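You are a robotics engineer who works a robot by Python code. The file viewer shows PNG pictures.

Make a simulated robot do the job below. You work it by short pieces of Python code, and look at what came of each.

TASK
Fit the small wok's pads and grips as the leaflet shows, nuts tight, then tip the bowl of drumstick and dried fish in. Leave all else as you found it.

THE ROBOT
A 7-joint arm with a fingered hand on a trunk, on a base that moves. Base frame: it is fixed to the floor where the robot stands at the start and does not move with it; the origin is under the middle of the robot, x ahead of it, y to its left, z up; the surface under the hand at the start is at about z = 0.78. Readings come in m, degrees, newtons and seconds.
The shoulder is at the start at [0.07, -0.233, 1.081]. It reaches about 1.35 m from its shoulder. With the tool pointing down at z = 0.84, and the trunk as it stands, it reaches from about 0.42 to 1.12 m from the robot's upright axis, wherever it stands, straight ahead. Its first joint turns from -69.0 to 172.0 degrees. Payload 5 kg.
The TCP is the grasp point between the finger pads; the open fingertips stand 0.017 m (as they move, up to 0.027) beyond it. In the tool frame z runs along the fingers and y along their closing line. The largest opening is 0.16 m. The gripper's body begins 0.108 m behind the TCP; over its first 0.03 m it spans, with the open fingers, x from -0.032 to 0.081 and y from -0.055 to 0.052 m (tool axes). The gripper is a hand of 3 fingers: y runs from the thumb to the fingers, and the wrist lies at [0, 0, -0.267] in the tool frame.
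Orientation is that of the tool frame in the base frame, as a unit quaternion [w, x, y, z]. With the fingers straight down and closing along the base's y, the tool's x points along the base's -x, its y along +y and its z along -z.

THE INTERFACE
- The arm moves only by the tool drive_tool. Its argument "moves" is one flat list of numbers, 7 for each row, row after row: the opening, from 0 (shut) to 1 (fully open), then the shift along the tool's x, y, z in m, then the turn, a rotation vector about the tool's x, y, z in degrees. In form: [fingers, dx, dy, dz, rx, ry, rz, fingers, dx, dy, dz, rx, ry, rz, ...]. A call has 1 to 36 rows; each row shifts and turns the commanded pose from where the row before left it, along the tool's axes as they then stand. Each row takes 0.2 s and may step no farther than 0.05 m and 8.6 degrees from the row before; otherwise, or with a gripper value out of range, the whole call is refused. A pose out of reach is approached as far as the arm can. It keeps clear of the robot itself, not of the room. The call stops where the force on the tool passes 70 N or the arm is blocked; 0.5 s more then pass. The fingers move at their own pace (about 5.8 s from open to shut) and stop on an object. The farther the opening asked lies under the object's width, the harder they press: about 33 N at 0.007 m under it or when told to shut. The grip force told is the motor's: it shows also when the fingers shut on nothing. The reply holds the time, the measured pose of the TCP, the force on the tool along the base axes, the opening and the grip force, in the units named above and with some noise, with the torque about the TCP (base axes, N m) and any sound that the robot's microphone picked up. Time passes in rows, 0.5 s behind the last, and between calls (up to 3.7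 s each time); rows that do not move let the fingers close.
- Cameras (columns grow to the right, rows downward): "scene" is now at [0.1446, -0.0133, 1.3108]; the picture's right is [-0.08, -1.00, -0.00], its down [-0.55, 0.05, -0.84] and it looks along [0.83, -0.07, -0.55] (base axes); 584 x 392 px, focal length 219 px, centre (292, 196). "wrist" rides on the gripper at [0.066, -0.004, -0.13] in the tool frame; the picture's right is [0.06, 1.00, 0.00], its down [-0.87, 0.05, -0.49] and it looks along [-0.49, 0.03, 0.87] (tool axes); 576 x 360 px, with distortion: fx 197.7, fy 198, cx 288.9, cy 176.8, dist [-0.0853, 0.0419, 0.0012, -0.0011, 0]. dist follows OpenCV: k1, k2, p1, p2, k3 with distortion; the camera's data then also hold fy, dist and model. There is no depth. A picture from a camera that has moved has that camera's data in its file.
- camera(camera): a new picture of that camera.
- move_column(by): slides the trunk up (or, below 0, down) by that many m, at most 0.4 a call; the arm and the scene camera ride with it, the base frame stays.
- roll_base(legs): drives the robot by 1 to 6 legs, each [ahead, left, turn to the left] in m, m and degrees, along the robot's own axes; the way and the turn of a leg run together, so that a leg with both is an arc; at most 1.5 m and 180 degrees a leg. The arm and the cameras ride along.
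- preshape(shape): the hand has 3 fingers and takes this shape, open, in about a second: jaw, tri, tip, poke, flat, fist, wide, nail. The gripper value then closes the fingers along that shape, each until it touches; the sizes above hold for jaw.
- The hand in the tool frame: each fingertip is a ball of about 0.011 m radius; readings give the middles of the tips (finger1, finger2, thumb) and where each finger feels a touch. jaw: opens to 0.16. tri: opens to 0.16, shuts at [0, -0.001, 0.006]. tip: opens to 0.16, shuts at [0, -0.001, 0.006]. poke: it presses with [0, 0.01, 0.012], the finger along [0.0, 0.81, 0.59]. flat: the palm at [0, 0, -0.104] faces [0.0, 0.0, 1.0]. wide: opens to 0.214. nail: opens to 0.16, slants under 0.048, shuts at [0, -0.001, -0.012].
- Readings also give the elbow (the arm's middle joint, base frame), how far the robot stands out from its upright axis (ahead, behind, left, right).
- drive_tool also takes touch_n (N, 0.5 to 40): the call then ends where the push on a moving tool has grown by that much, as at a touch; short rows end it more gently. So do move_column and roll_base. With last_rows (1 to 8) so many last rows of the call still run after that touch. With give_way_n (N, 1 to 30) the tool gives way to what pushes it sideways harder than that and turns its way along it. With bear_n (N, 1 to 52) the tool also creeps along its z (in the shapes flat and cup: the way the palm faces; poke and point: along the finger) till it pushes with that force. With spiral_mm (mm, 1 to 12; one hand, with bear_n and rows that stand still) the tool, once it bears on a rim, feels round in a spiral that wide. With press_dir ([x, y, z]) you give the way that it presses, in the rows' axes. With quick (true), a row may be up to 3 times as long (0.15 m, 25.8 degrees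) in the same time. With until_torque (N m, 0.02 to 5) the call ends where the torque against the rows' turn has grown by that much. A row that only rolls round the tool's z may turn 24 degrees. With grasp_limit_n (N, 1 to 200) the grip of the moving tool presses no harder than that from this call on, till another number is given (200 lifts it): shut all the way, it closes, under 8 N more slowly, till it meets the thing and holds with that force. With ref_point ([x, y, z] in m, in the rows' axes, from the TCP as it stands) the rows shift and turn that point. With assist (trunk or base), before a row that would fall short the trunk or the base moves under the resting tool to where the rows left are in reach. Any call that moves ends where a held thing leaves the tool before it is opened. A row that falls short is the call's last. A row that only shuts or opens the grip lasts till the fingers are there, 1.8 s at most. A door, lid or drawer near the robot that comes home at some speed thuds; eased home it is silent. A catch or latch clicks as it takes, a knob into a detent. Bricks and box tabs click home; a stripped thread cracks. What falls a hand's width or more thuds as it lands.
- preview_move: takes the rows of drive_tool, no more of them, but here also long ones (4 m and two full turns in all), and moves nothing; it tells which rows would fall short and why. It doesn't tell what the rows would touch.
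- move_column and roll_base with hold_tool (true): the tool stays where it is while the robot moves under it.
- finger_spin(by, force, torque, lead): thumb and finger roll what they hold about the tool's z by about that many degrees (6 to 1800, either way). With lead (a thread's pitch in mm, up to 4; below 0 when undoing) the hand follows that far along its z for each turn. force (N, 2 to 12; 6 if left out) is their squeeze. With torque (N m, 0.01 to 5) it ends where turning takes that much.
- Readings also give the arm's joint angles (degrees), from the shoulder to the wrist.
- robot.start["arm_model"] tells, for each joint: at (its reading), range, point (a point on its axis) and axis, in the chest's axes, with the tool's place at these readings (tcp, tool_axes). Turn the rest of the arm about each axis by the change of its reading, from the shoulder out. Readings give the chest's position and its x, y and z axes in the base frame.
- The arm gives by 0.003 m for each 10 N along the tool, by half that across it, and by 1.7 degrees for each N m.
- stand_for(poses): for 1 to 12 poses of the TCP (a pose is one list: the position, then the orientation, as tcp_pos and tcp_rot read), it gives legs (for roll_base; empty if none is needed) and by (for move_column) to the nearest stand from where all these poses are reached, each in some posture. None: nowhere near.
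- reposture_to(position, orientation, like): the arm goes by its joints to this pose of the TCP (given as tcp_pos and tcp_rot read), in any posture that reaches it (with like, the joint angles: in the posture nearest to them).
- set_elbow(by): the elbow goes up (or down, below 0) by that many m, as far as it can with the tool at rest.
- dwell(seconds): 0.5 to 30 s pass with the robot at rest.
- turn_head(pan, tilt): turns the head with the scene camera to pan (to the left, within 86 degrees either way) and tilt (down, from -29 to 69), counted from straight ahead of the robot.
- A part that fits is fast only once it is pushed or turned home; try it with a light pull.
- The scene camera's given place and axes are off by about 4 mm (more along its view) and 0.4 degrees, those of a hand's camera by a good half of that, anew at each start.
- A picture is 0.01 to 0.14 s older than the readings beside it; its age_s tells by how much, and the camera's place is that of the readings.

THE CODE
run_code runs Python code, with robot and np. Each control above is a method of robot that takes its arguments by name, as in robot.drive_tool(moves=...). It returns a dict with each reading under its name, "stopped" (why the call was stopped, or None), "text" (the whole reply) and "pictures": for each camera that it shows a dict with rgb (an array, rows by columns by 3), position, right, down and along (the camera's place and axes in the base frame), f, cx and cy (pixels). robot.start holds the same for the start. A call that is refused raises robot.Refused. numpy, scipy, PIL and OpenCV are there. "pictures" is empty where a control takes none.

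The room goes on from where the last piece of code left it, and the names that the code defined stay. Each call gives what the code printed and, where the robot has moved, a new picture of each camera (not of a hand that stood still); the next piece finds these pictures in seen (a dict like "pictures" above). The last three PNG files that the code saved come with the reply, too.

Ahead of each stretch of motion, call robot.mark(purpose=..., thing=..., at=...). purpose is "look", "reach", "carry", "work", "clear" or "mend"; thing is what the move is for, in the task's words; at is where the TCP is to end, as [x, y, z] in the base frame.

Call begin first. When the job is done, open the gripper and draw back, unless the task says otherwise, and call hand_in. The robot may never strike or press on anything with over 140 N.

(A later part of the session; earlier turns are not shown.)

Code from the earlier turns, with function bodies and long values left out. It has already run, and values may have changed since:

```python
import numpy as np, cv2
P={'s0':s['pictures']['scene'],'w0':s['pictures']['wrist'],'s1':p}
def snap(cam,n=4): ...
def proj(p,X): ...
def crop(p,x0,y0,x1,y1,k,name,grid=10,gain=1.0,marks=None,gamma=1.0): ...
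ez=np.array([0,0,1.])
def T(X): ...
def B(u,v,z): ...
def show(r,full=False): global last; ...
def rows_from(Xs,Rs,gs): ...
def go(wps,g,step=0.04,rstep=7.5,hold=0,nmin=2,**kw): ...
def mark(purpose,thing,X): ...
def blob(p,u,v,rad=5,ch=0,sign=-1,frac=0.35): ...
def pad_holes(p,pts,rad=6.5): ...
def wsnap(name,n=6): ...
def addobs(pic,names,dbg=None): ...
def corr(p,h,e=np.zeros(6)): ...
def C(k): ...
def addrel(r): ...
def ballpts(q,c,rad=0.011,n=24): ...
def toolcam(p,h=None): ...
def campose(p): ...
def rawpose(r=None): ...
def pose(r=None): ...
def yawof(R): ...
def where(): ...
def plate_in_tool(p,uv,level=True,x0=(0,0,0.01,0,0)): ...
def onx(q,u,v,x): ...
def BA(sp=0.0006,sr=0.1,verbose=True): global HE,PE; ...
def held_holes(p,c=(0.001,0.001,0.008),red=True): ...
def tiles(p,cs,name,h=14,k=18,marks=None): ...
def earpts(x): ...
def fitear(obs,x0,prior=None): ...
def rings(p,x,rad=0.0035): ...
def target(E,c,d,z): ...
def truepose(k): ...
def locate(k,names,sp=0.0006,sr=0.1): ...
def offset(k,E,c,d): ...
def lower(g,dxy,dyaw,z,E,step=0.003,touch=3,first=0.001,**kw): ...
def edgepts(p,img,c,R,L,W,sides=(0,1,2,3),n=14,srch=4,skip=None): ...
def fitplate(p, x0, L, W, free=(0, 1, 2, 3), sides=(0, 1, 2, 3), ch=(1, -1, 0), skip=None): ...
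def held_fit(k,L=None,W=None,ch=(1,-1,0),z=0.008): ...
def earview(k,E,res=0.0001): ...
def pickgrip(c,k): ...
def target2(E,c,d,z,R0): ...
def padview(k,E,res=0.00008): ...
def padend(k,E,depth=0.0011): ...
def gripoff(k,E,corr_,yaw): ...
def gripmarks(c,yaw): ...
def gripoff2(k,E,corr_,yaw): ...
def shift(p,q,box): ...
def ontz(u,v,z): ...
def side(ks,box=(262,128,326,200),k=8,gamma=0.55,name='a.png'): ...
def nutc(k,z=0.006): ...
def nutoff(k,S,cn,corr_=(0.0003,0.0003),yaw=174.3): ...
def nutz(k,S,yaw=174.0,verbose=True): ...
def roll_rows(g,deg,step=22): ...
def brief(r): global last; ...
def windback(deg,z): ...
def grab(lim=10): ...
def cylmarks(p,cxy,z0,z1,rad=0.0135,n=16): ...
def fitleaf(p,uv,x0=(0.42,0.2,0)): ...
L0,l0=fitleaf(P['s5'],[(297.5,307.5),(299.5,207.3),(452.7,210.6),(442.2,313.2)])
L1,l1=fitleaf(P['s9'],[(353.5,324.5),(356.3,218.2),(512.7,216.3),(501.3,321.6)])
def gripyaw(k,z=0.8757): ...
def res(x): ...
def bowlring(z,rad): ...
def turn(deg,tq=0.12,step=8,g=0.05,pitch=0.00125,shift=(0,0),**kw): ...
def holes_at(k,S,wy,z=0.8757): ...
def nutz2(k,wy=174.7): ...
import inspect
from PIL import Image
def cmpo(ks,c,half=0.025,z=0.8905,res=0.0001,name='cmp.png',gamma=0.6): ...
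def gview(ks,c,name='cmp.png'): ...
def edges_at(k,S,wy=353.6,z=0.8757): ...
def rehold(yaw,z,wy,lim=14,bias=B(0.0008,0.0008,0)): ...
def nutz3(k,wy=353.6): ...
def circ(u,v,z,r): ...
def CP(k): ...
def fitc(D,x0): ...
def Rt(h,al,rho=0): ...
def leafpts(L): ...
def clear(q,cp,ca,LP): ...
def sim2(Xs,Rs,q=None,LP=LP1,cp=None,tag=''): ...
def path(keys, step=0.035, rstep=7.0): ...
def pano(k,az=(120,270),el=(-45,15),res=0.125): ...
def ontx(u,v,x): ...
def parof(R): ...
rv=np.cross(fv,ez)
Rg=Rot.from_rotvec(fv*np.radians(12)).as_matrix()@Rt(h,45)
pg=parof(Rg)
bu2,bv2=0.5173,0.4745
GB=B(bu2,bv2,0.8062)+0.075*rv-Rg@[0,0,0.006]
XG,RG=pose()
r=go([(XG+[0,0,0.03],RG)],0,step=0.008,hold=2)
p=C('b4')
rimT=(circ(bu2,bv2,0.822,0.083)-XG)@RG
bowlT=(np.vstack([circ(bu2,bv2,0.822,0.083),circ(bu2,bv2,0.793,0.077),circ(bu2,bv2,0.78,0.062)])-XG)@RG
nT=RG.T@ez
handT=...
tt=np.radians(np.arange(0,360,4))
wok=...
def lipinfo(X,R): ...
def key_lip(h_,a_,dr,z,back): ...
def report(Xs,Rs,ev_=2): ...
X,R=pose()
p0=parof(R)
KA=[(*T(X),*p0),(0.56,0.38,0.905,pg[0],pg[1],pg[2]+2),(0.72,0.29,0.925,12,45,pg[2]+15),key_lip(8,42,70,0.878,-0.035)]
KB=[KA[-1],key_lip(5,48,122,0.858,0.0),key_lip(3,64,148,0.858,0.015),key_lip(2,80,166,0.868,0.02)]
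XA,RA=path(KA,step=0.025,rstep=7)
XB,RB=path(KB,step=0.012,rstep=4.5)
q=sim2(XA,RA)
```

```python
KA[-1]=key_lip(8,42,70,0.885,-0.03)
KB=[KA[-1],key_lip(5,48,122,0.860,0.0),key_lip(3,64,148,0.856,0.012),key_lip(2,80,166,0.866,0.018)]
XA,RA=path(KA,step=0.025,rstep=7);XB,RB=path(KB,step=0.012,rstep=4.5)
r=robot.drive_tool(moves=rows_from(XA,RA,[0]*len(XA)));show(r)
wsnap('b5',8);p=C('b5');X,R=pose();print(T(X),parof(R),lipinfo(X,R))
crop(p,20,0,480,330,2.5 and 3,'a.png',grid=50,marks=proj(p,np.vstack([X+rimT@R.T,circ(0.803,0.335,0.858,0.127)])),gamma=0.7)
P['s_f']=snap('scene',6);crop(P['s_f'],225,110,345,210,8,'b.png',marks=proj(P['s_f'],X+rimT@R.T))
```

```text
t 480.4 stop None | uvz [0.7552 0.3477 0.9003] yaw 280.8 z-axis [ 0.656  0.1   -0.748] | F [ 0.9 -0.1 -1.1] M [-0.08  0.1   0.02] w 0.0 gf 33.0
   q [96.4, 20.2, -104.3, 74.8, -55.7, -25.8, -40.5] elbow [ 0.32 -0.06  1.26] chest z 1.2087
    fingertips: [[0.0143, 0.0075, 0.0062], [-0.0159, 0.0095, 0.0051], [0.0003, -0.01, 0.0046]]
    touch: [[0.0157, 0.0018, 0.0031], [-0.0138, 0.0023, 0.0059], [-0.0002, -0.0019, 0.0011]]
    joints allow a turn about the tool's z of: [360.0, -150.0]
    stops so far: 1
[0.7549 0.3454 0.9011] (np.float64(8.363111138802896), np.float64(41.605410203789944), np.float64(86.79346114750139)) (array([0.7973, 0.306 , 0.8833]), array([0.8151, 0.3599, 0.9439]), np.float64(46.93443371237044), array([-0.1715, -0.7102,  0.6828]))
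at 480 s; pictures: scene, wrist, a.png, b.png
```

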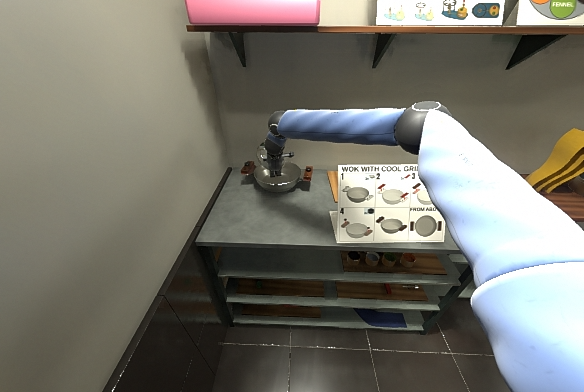

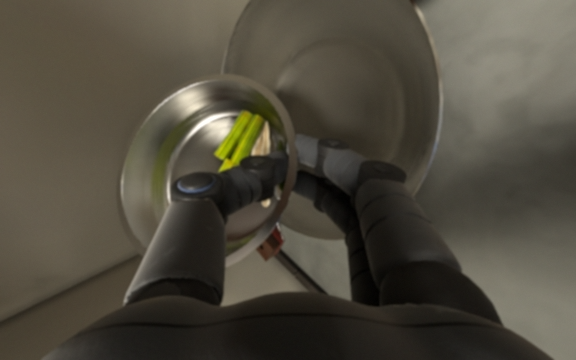

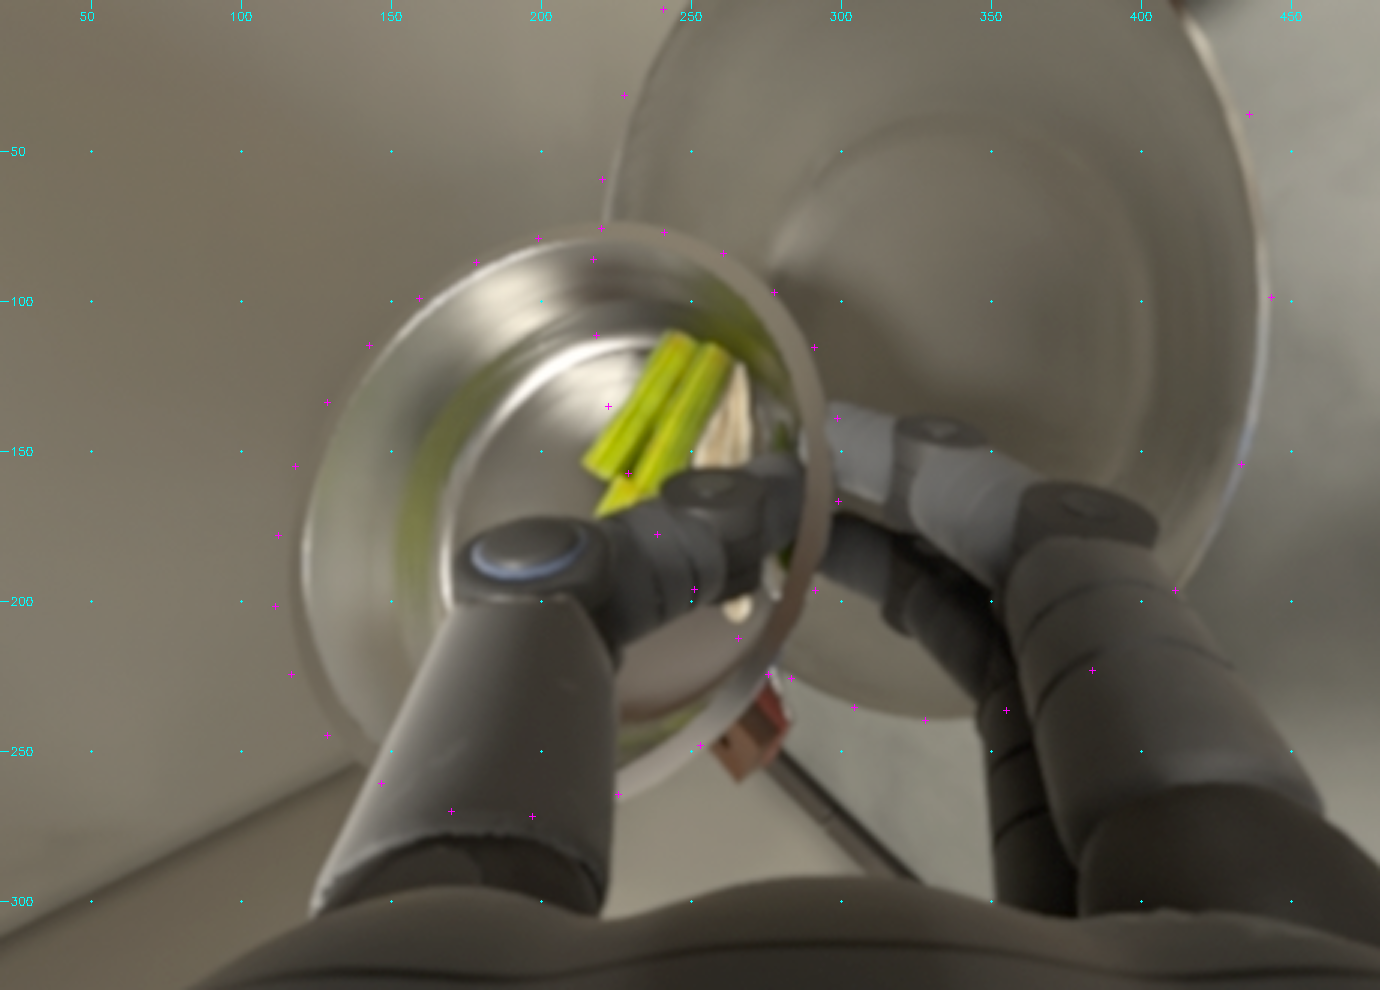

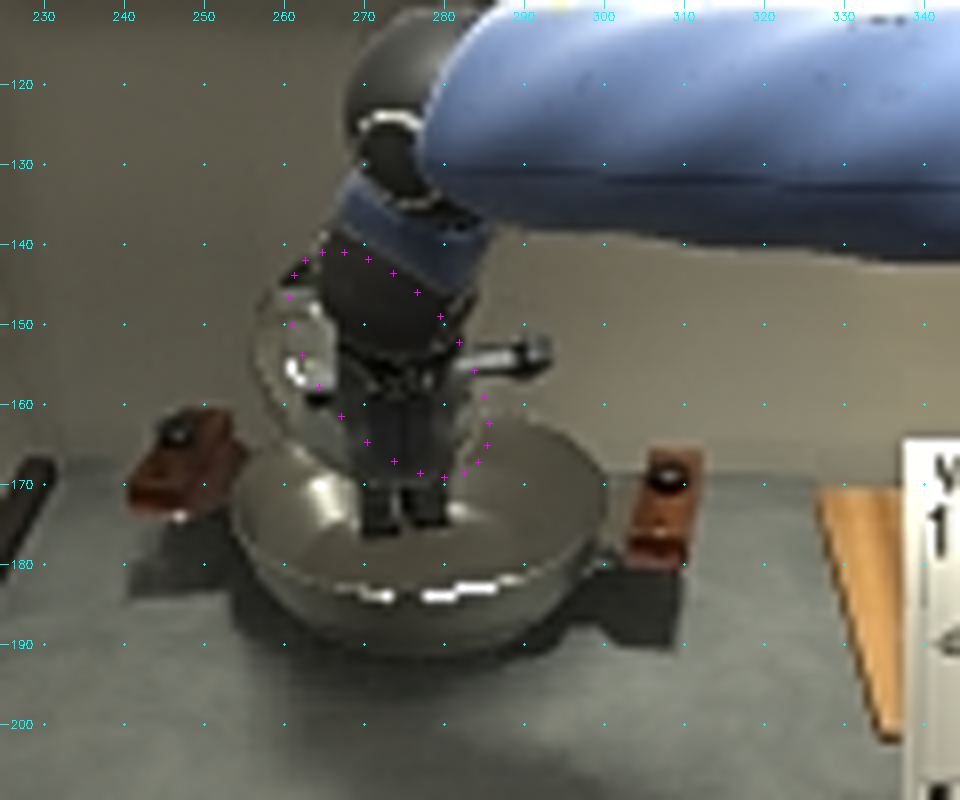

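```python
X,R=pose()
KB=[(*T(X),*parof(R)),key_lip(5,43,134,0.858,0.003),key_lip(3,60,158,0.852,0.013),key_lip(2,80,170,0.864,0.016)]
XB,RB=path(KB,step=0.012,rstep=4.8);print(len(XB));report(XB,RB,4);sim2(XB,RB)
assert len(XB)<=35
mark('work','bowl of drumstick and dried fish, tipped into the wok',XB[-1])
r=robot.drive_tool(moves=rows_from(XB,RB,[0]*len(XB))+[0]*14);show(r)
wsnap('b6',8);p=C('b6');X,R=pose();print(T(X),parof(R),lipinfo(X,R))
crop(p,20,0,480,330,3,'a.png',grid=50,gamma=0.6)
P['s_f']=snap('scene',6);crop(P['s_f'],225,110,345,210,8,'b.png')
```

```text
35
0 [0.755 0.345 0.901] tilt 47 lip [-0.006 -0.029  0.883] dir -104 lip-thumb 0.061 clear bowl 0.059 hand 0.022 umax 0.90
4 [0.762 0.361 0.905] tilt 55 lip [ 0.013 -0.025  0.88 ] dir -111 lip-thumb 0.079 clear bowl 0.055 hand 0.026 umax 0.91
8 [0.769 0.38  0.91 ] tilt 65 lip [ 0.007 -0.012  0.873] dir -121 lip-thumb 0.079 clear bowl 0.053 hand 0.030 umax 0.91
12 [0.775 0.394 0.915] tilt 73 lip [ 0.016 -0.012  0.867] dir -131 lip-thumb 0.096 clear bowl 0.052 hand 0.037 umax 0.91
16 [0.778 0.403 0.919] tilt 79 lip [ 0.006 -0.001  0.86 ] dir -140 lip-thumb 0.096 clear bowl 0.055 hand 0.041 umax 0.89
20 [0.779 0.407 0.924] tilt 86 lip [-0.002  0.009  0.855] dir -150 lip-thumb 0.096 clear bowl 0.058 hand 0.044 umax 0.88
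24 [0.78  0.41  0.928] tilt 98 lip [0.01  0.    0.852] dir -158 lip-thumb 0.111 clear bowl 0.056 hand 0.047 umax 0.86
28 [0.778 0.409 0.933] tilt 110 lip [0.014 0.007 0.853] dir -164 lip-thumb 0.111 clear bowl 0.056 hand 0.050 umax 0.85
32 [0.766 0.4   0.939] tilt 122 lip [0.015 0.005 0.861] dir -168 lip-thumb 0.111 clear bowl 0.058 hand 0.037 umax 0.85
34 [0.763 0.397 0.94 ] tilt 125 lip [0.016 0.003 0.864] dir -169 lip-thumb 0.111 clear bowl 0.057 hand 0.035 umax 0.84
 [  89.   20. -110.   83.  -11.  -69.   37.] el [ 0.33 -0.06  1.18] w5 [0.48 0.31 1.04] err 0.000 dq 5 {'leaf': 0.099, 'shelf': 0.221, 'brk': 0.315, 'wall': 0.175, 'table': 0.094}
t 487.7 stop None | uvz [0.7619 0.3994 0.9407] yaw 147.4 z-axis [ 0.984  0.037 -0.173] | F [ 0.3  1.2 -2. ] M [ 0.11  0.03 -0.01] w 0.0 gf 33.2
   q [88.8, 19.6, -109.7, 83.4, -11.6, -69.4, 37.0] elbow [ 0.33 -0.06  1.19] chest z 1.2104
    mean force: [0.02, 0.07, -1.55]
    fingertips: [[0.0143, 0.0075, 0.0062], [-0.0154, 0.0093, 0.0049], [0.0003, -0.01, 0.0046]]
    touch: [[0.0174, 0.002, 0.0025], [-0.0131, 0.0021, 0.0053], [-0.0003, -0.0009, 0.002]]
    joints allow a turn about the tool's z of: [270.0, -270.0]
    stops so far: 1
[0.7624 0.3981 0.9397] (np.float64(2.1046974561202436), np.float64(80.02211468803456), np.float64(-173.14734792326564)) (array([0.8185, 0.3397, 0.8633]), array([0.7726, 0.3241, 0.9307]), np.float64(125.46296033647427), array([-0.7993, -0.1566, -0.5802]))
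at 488 s; pictures: scene, wrist, a.png, b.png
```

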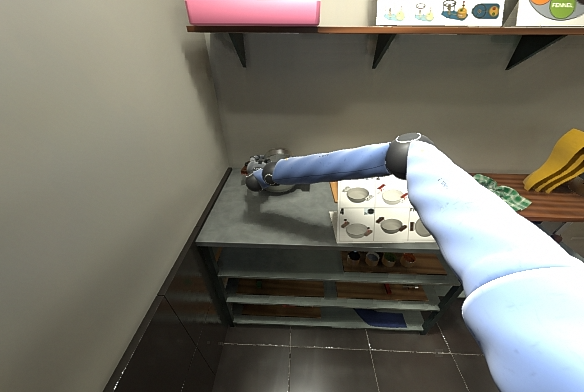

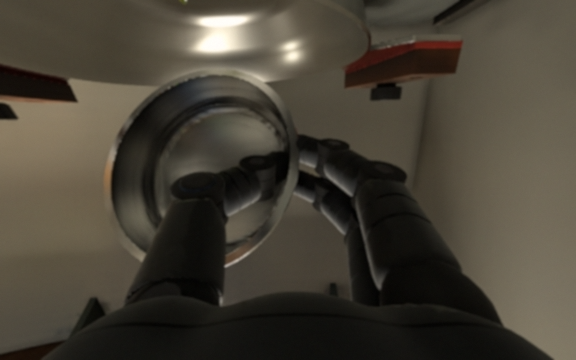

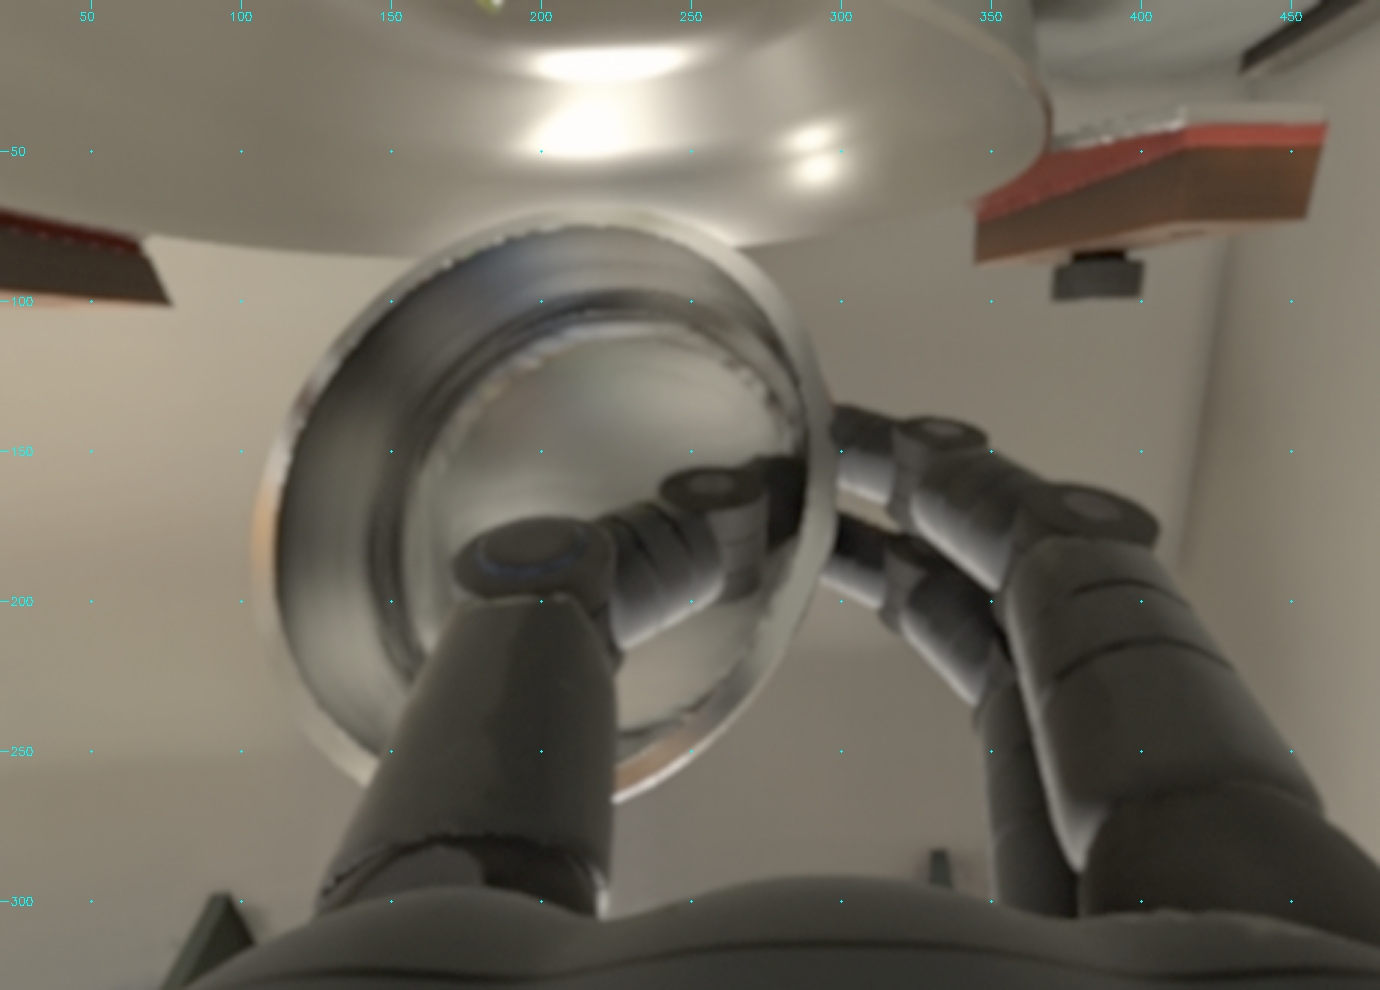

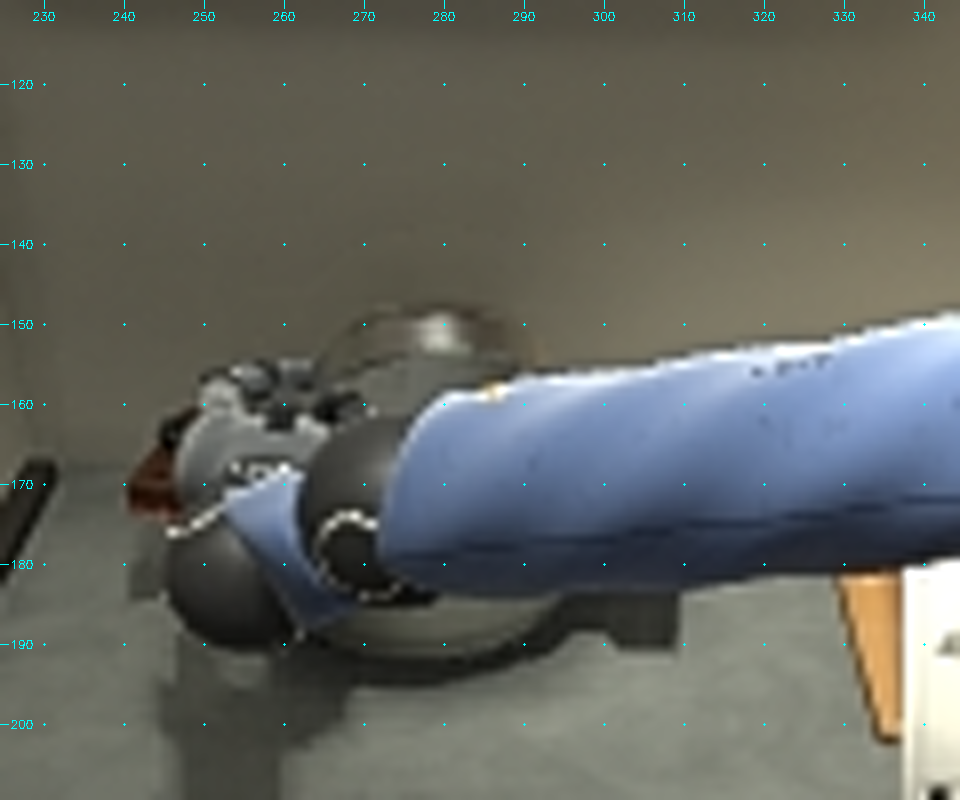

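```python
wsnap('b6',20)
def look(k,c,half=0.045,res=0.00015,gamma=0.5):
    p=C(k);d=c-p['position'];d/=np.linalg.norm(d);rt=np.cross(d,ez);rt/=np.linalg.norm(rt);up=np.cross(rt,d);g=np.arange(-half,half,res);U,V=np.meshgrid(g,g[len(g)//5:-len(g)//5])
    uv=proj(p,(c+U[...,None]*rt-V[...,None]*up).reshape(-1,3)).reshape(U.shape+(2,)).astype(np.float32)
    return np.clip(255*(cv2.remap(p['rgb'],uv[...,0],uv[...,1],cv2.INTER_CUBIC)/255)**gamma,0,255).astype(np.uint8)
Image.fromarray(np.hstack([look('b6',B(0.819,0.497,0.876)),look('b6',B(0.783,0.173,0.876))])).save('a.png');print(T(C('b6')['position']))
```

```text
[0.6188 0.3962 0.8953]
at 488 s; pictures: a.png
```

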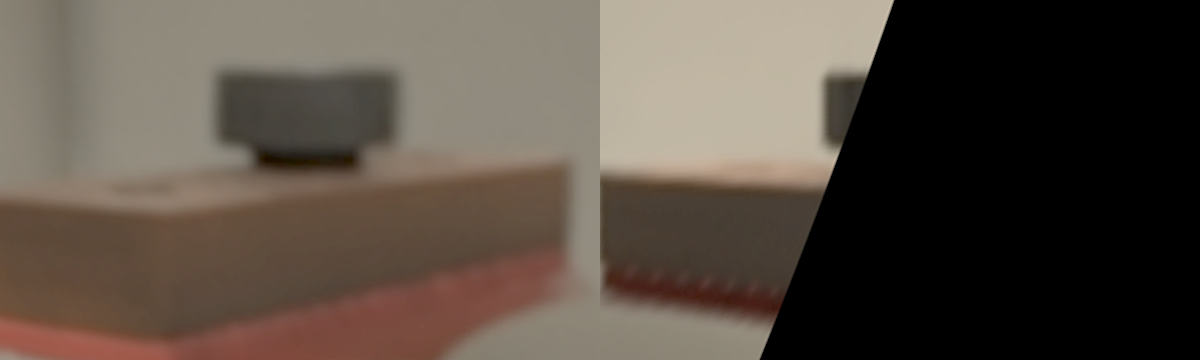

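```python
X,R=pose();p0=list(parof(R));p0[2]%=360
KC=[(*T(X),*p0),key_lip(3,60,150,0.872,0.012),key_lip(5,46,115,0.888,0.0),key_lip(9,43,60,0.912,-0.03)]
XC,RC=path(KC,step=0.025,rstep=8);print(len(XC));report(XC,RC,3);sim2(XC,RC)
mark('carry','emptied bowl',XG)
r=robot.drive_tool(moves=rows_from(XC,RC,[0]*len(XC)));show(r)
wsnap('b7',8);crop(C('b7'),215,10,445,220,5,'a.png',grid=50,gamma=0.6)
```

```text
21
0 [0.762 0.398 0.94 ] tilt 125 lip [0.015 0.005 0.863] dir -169 lip-thumb 0.111 clear bowl 0.058 hand 0.035 umax 0.84
3 [0.775 0.398 0.941] tilt 114 lip [ 0.018 -0.004  0.865] dir -163 lip-thumb 0.111 clear bowl 0.062 hand 0.047 umax 0.85
6 [0.782 0.398 0.941] tilt 99 lip [0.011 0.003 0.873] dir -154 lip-thumb 0.096 clear bowl 0.067 hand 0.060 umax 0.87
9 [0.777 0.395 0.937] tilt 84 lip [ 0.01  -0.009  0.881] dir -142 lip-thumb 0.096 clear bowl 0.070 hand 0.057 umax 0.89
12 [0.771 0.39  0.932] tilt 72 lip [ 0.002 -0.002  0.89 ] dir -129 lip-thumb 0.079 clear bowl 0.071 hand 0.050 umax 0.90
15 [0.763 0.375 0.928] tilt 60 lip [ 0.01  -0.015  0.901] dir -116 lip-thumb 0.079 clear bowl 0.074 hand 0.046 umax 0.90
18 [0.753 0.35  0.925] tilt 46 lip [-0.005 -0.024  0.909] dir -104 lip-thumb 0.061 clear bowl 0.078 hand 0.043 umax 0.89
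20 [0.75  0.34  0.924] tilt 41 lip [-0.005 -0.03   0.912] dir -99 lip-thumb 0.061 clear bowl 0.077 hand 0.041 umax 0.89
 [ 100.   21. -109.   77.  -53.  -24.  -48.] el [ 0.32 -0.07  1.29] w5 [0.54 0.28 1.2 ] err 0.000 dq 9 {'leaf': 0.1, 'shelf': 0.227, 'brk': 0.329, 'wall': 0.186, 'table': 0.094}
t 492.1 stop None | uvz [0.7492 0.3406 0.9257] yaw 288.7 z-axis [ 0.674  0.106 -0.731] | F [-0.5 -0.3 -1.7] M [-0.09  0.08  0.  ] w 0.0 gf 33.1
   q [100.7, 20.7, -109.6, 78.1, -53.6, -24.0, -47.2] elbow [ 0.32 -0.07  1.3 ] chest z 1.2091
    fingertips: [[0.0143, 0.0075, 0.0062], [-0.0154, 0.0093, 0.0049], [0.0003, -0.01, 0.0046]]
    touch: [[0.0155, 0.0009, 0.0025], [-0.0125, 0.0022, 0.0043], [0.0002, -0.0016, 0.0013]]
    joints allow a turn about the tool's z of: [360.0, -140.0]
    stops so far: 1
at 492 s; pictures: scene, wrist, a.png
```

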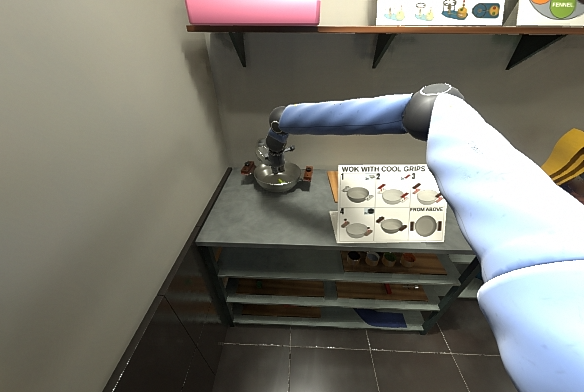

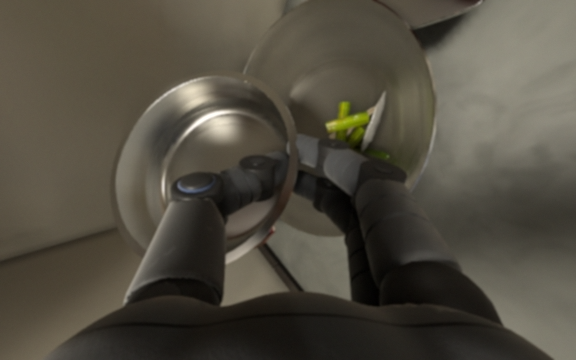

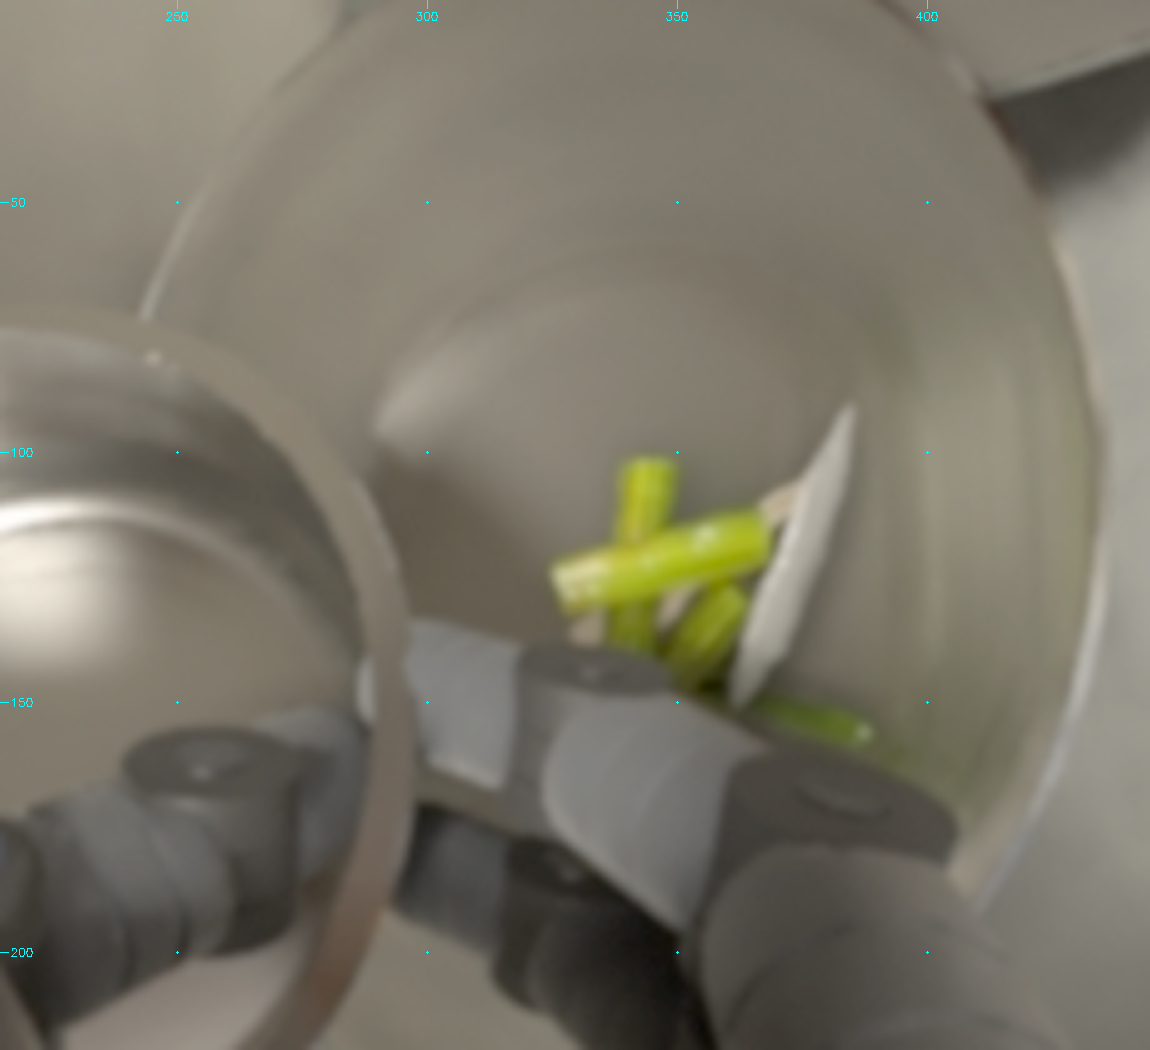

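```python
X,R=pose();xg=T(XG);pG=parof(RG)
KD=[(*T(X),*parof(R)),(0.69,0.33,0.935,13,45,pg[2]+15),(0.56,0.385,0.905,pG[0],pG[1],pG[2]+2),(xg[0]-0.001,xg[1],0.826,pG[0],pG[1],pG[2]+1)]
XD,RD=path(KD,step=0.028,rstep=7.5);report(XD,RD,3);sim2(XD,RD)
rows=rows_from(XD,RD,[0]*len(XD));i=int(np.argmin([abs(T(x)[0]-0.69) for x in XD]));print(len(XD),i)
r=robot.drive_tool(moves=rows[:7*i]);wsnap('b8',8)
r=robot.drive_tool(moves=rows[7*i:]);show(r)
wsnap('b9',6);p=C('b8');u,v=proj(p,B(0.79,0.335,0.79))[0];print(u,v)
crop(p,int(u-70),max(0,int(v-60)),int(u+70),int(v+60),8,'a.png',grid=50,gamma=0.7)
X,R=pose();crop(C('b9'),60,50,400,320,3,'b.png',grid=20,marks=proj(C('b9'),X+rimT@R.T),gamma=0.7)
```

```text
0 [0.751 0.34  0.925] tilt 41 lip [-0.004 -0.029  0.913] dir -100 lip-thumb 0.061 clear bowl 0.078 hand 0.042 umax 0.89
3 [0.743 0.334 0.931] tilt 32 lip [-0.005 -0.026  0.926] dir -92 lip-thumb 0.061 clear bowl 0.072 hand 0.049 umax 0.87
6 [0.721 0.331 0.934] tilt 19 lip [-0.044 -0.02   0.936] dir -83 lip-thumb 0.042 clear bowl 0.057 hand 0.049 umax 0.83
9 [0.69  0.33  0.935] tilt 11 lip [-0.072 -0.013  0.94 ] dir -76 lip-thumb 0.042 clear bowl 0.047 hand 0.050 umax 0.79
12 [0.638 0.348 0.929] tilt 5 lip [-0.124  0.01   0.936] dir -72 lip-thumb 0.042 clear bowl 0.039 hand 0.059 umax 0.73
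15 [0.576 0.378 0.912] tilt 2 lip [-0.206  0.037  0.921] dir -73 lip-thumb 0.023 clear bowl 0.060 hand 0.093 umax 0.66
18 [0.54  0.392 0.883] tilt 1 lip [-0.243  0.052  0.892] dir -74 lip-thumb 0.023 clear bowl 0.089 hand 0.117 umax 0.62
21 [0.518 0.399 0.831] tilt 1 lip [-0.264  0.059  0.84 ] dir -74 lip-thumb 0.023 clear bowl 0.107 hand 0.137 umax 0.60
22 [0.517 0.4   0.826] tilt 1 lip [-0.265  0.059  0.835] dir -74 lip-thumb 0.023 clear bowl 0.109 hand 0.139 umax 0.60
 [ 106.   16. -126.  107.  -48.  -40.  -83.] el [ 0.32 -0.03  1.34] w5 [0.33 0.33 1.1 ] err 0.000 dq 6 {'leaf': 0.161, 'shelf': 0.236, 'brk': 0.366, 'wall': 0.205, 'table': 0.074}
23 9
t 497.5 stop None | uvz [0.5162 0.3978 0.8272] yaw 351.8 z-axis [ 0.687  0.208 -0.696] | F [-0.4  0.1 -1.3] M [-0.07  0.02 -0.03] w 0.0 gf 33.1
   q [105.9, 15.7, -125.3, 107.4, -49.2, -39.8, -82.1] elbow [ 0.31 -0.03  1.34] chest z 1.209
    fingertips: [[0.0143, 0.0075, 0.0062], [-0.0154, 0.0093, 0.0049], [0.0003, -0.01, 0.0046]]
    touch: [[0.0158, 0.0013, 0.002], [-0.0132, 0.0013, 0.0055], [0.0005, -0.0018, 0.0016]]
    joints allow a turn about the tool's z of: [290.0, -100.0]
    stops so far: 1
308.5898981357997 128.73951026748932
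at 497 s; pictures: scene, wrist, a.png, b.png
```

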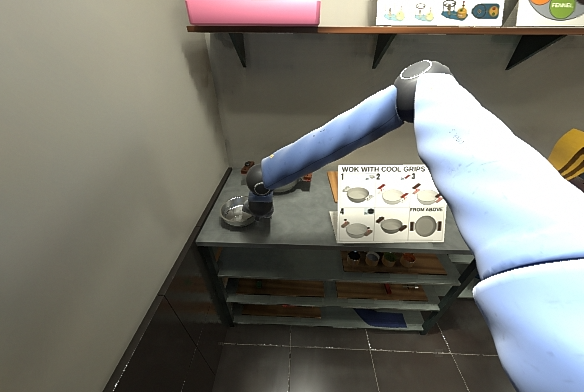

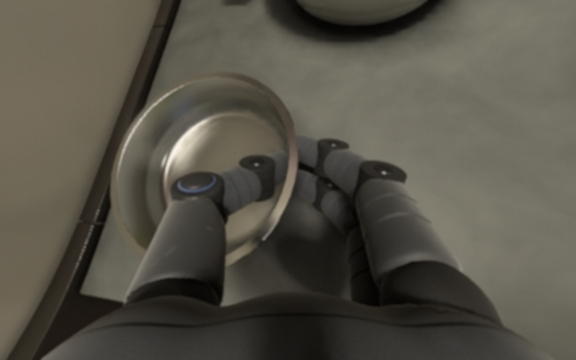

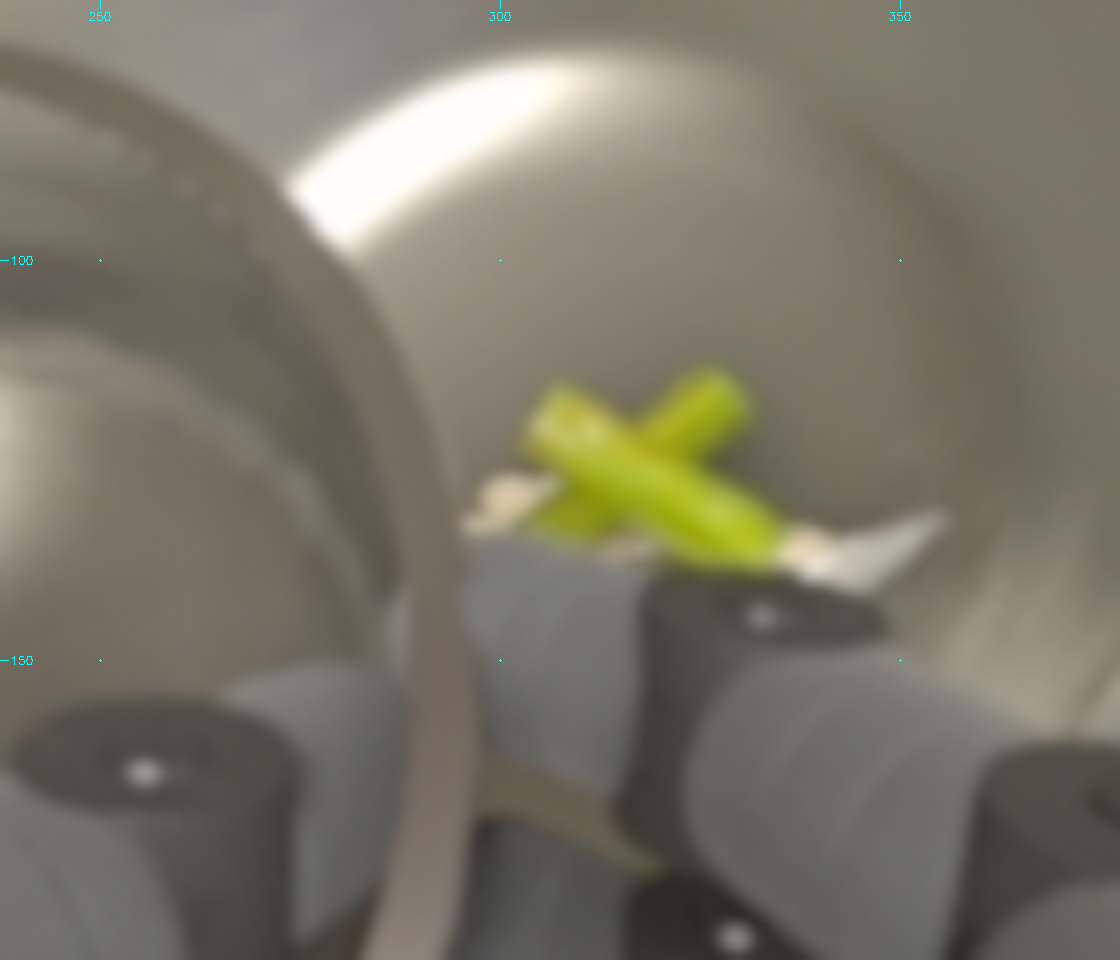

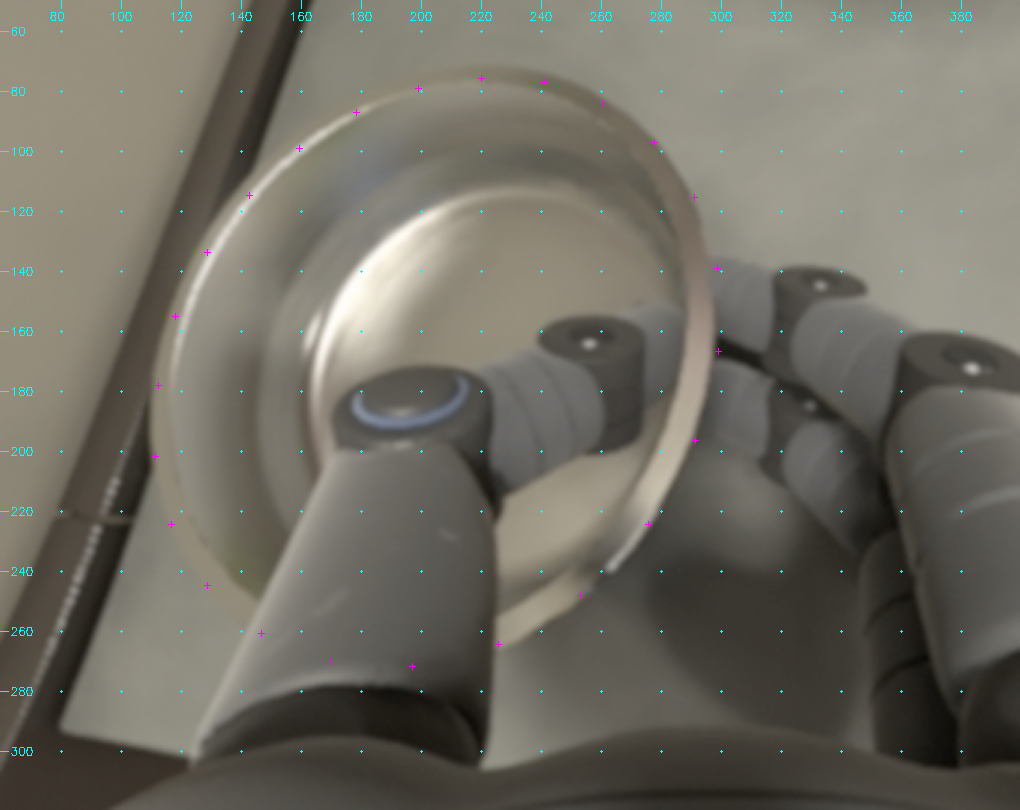

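```python
r=go([(XG+[0,0,-0.003],RG)],0,step=0.003,touch_n=2);X,R=pose();print(T(X))
assert X[2]<0.8165
up=(ez*np.cos(0.22)+rv*np.sin(0.22));mark('clear','emptied bowl',X+0.06*up)
d=R.T@up
rows=[0.12,0,0,0,0,0,0]*2+[x for s_ in(0.003,0.007,0.012,0.018,0.02) for x in (0.13,*map(float,d*s_),0,0,0)]
r=robot.drive_tool(moves=rows);show(r)
wsnap('b10',6);crop(C('b10'),60,50,400,320,3,'b.png',grid=20,marks=proj(C('b10'),circ(bu2,bv2,0.822,0.083)),gamma=0.7)
P['s_g']=snap('scene',10);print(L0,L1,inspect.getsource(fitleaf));crop(P['s_g'],320,150,460,255,8,'a.png')
```

```text
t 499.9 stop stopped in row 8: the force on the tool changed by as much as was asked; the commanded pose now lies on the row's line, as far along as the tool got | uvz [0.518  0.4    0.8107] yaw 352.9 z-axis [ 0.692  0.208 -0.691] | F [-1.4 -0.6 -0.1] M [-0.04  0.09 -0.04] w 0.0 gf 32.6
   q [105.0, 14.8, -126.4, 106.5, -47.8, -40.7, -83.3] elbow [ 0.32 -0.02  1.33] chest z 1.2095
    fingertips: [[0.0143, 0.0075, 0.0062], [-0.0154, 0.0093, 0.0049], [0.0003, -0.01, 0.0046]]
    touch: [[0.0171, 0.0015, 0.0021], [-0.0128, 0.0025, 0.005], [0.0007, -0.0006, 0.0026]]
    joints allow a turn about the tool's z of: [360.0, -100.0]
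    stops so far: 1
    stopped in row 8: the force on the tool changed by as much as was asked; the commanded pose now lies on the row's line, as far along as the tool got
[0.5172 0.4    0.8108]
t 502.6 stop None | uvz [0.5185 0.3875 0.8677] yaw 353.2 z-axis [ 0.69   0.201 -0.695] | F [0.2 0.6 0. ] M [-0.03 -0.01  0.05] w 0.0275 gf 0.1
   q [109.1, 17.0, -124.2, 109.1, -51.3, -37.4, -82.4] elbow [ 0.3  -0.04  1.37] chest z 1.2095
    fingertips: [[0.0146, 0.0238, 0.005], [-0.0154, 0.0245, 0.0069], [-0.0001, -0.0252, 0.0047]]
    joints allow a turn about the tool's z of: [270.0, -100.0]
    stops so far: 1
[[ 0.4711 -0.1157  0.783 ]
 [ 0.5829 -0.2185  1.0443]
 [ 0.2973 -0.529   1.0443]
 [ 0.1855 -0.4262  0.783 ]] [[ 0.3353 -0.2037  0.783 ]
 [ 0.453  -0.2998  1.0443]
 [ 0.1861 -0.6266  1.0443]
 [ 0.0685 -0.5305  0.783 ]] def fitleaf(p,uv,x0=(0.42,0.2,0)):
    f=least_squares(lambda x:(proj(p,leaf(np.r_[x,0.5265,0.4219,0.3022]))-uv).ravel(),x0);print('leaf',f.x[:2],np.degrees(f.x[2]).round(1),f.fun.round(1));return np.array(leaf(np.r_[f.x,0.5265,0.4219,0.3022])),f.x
at 503 s; pictures: scene, wrist, b.png, a.png
```

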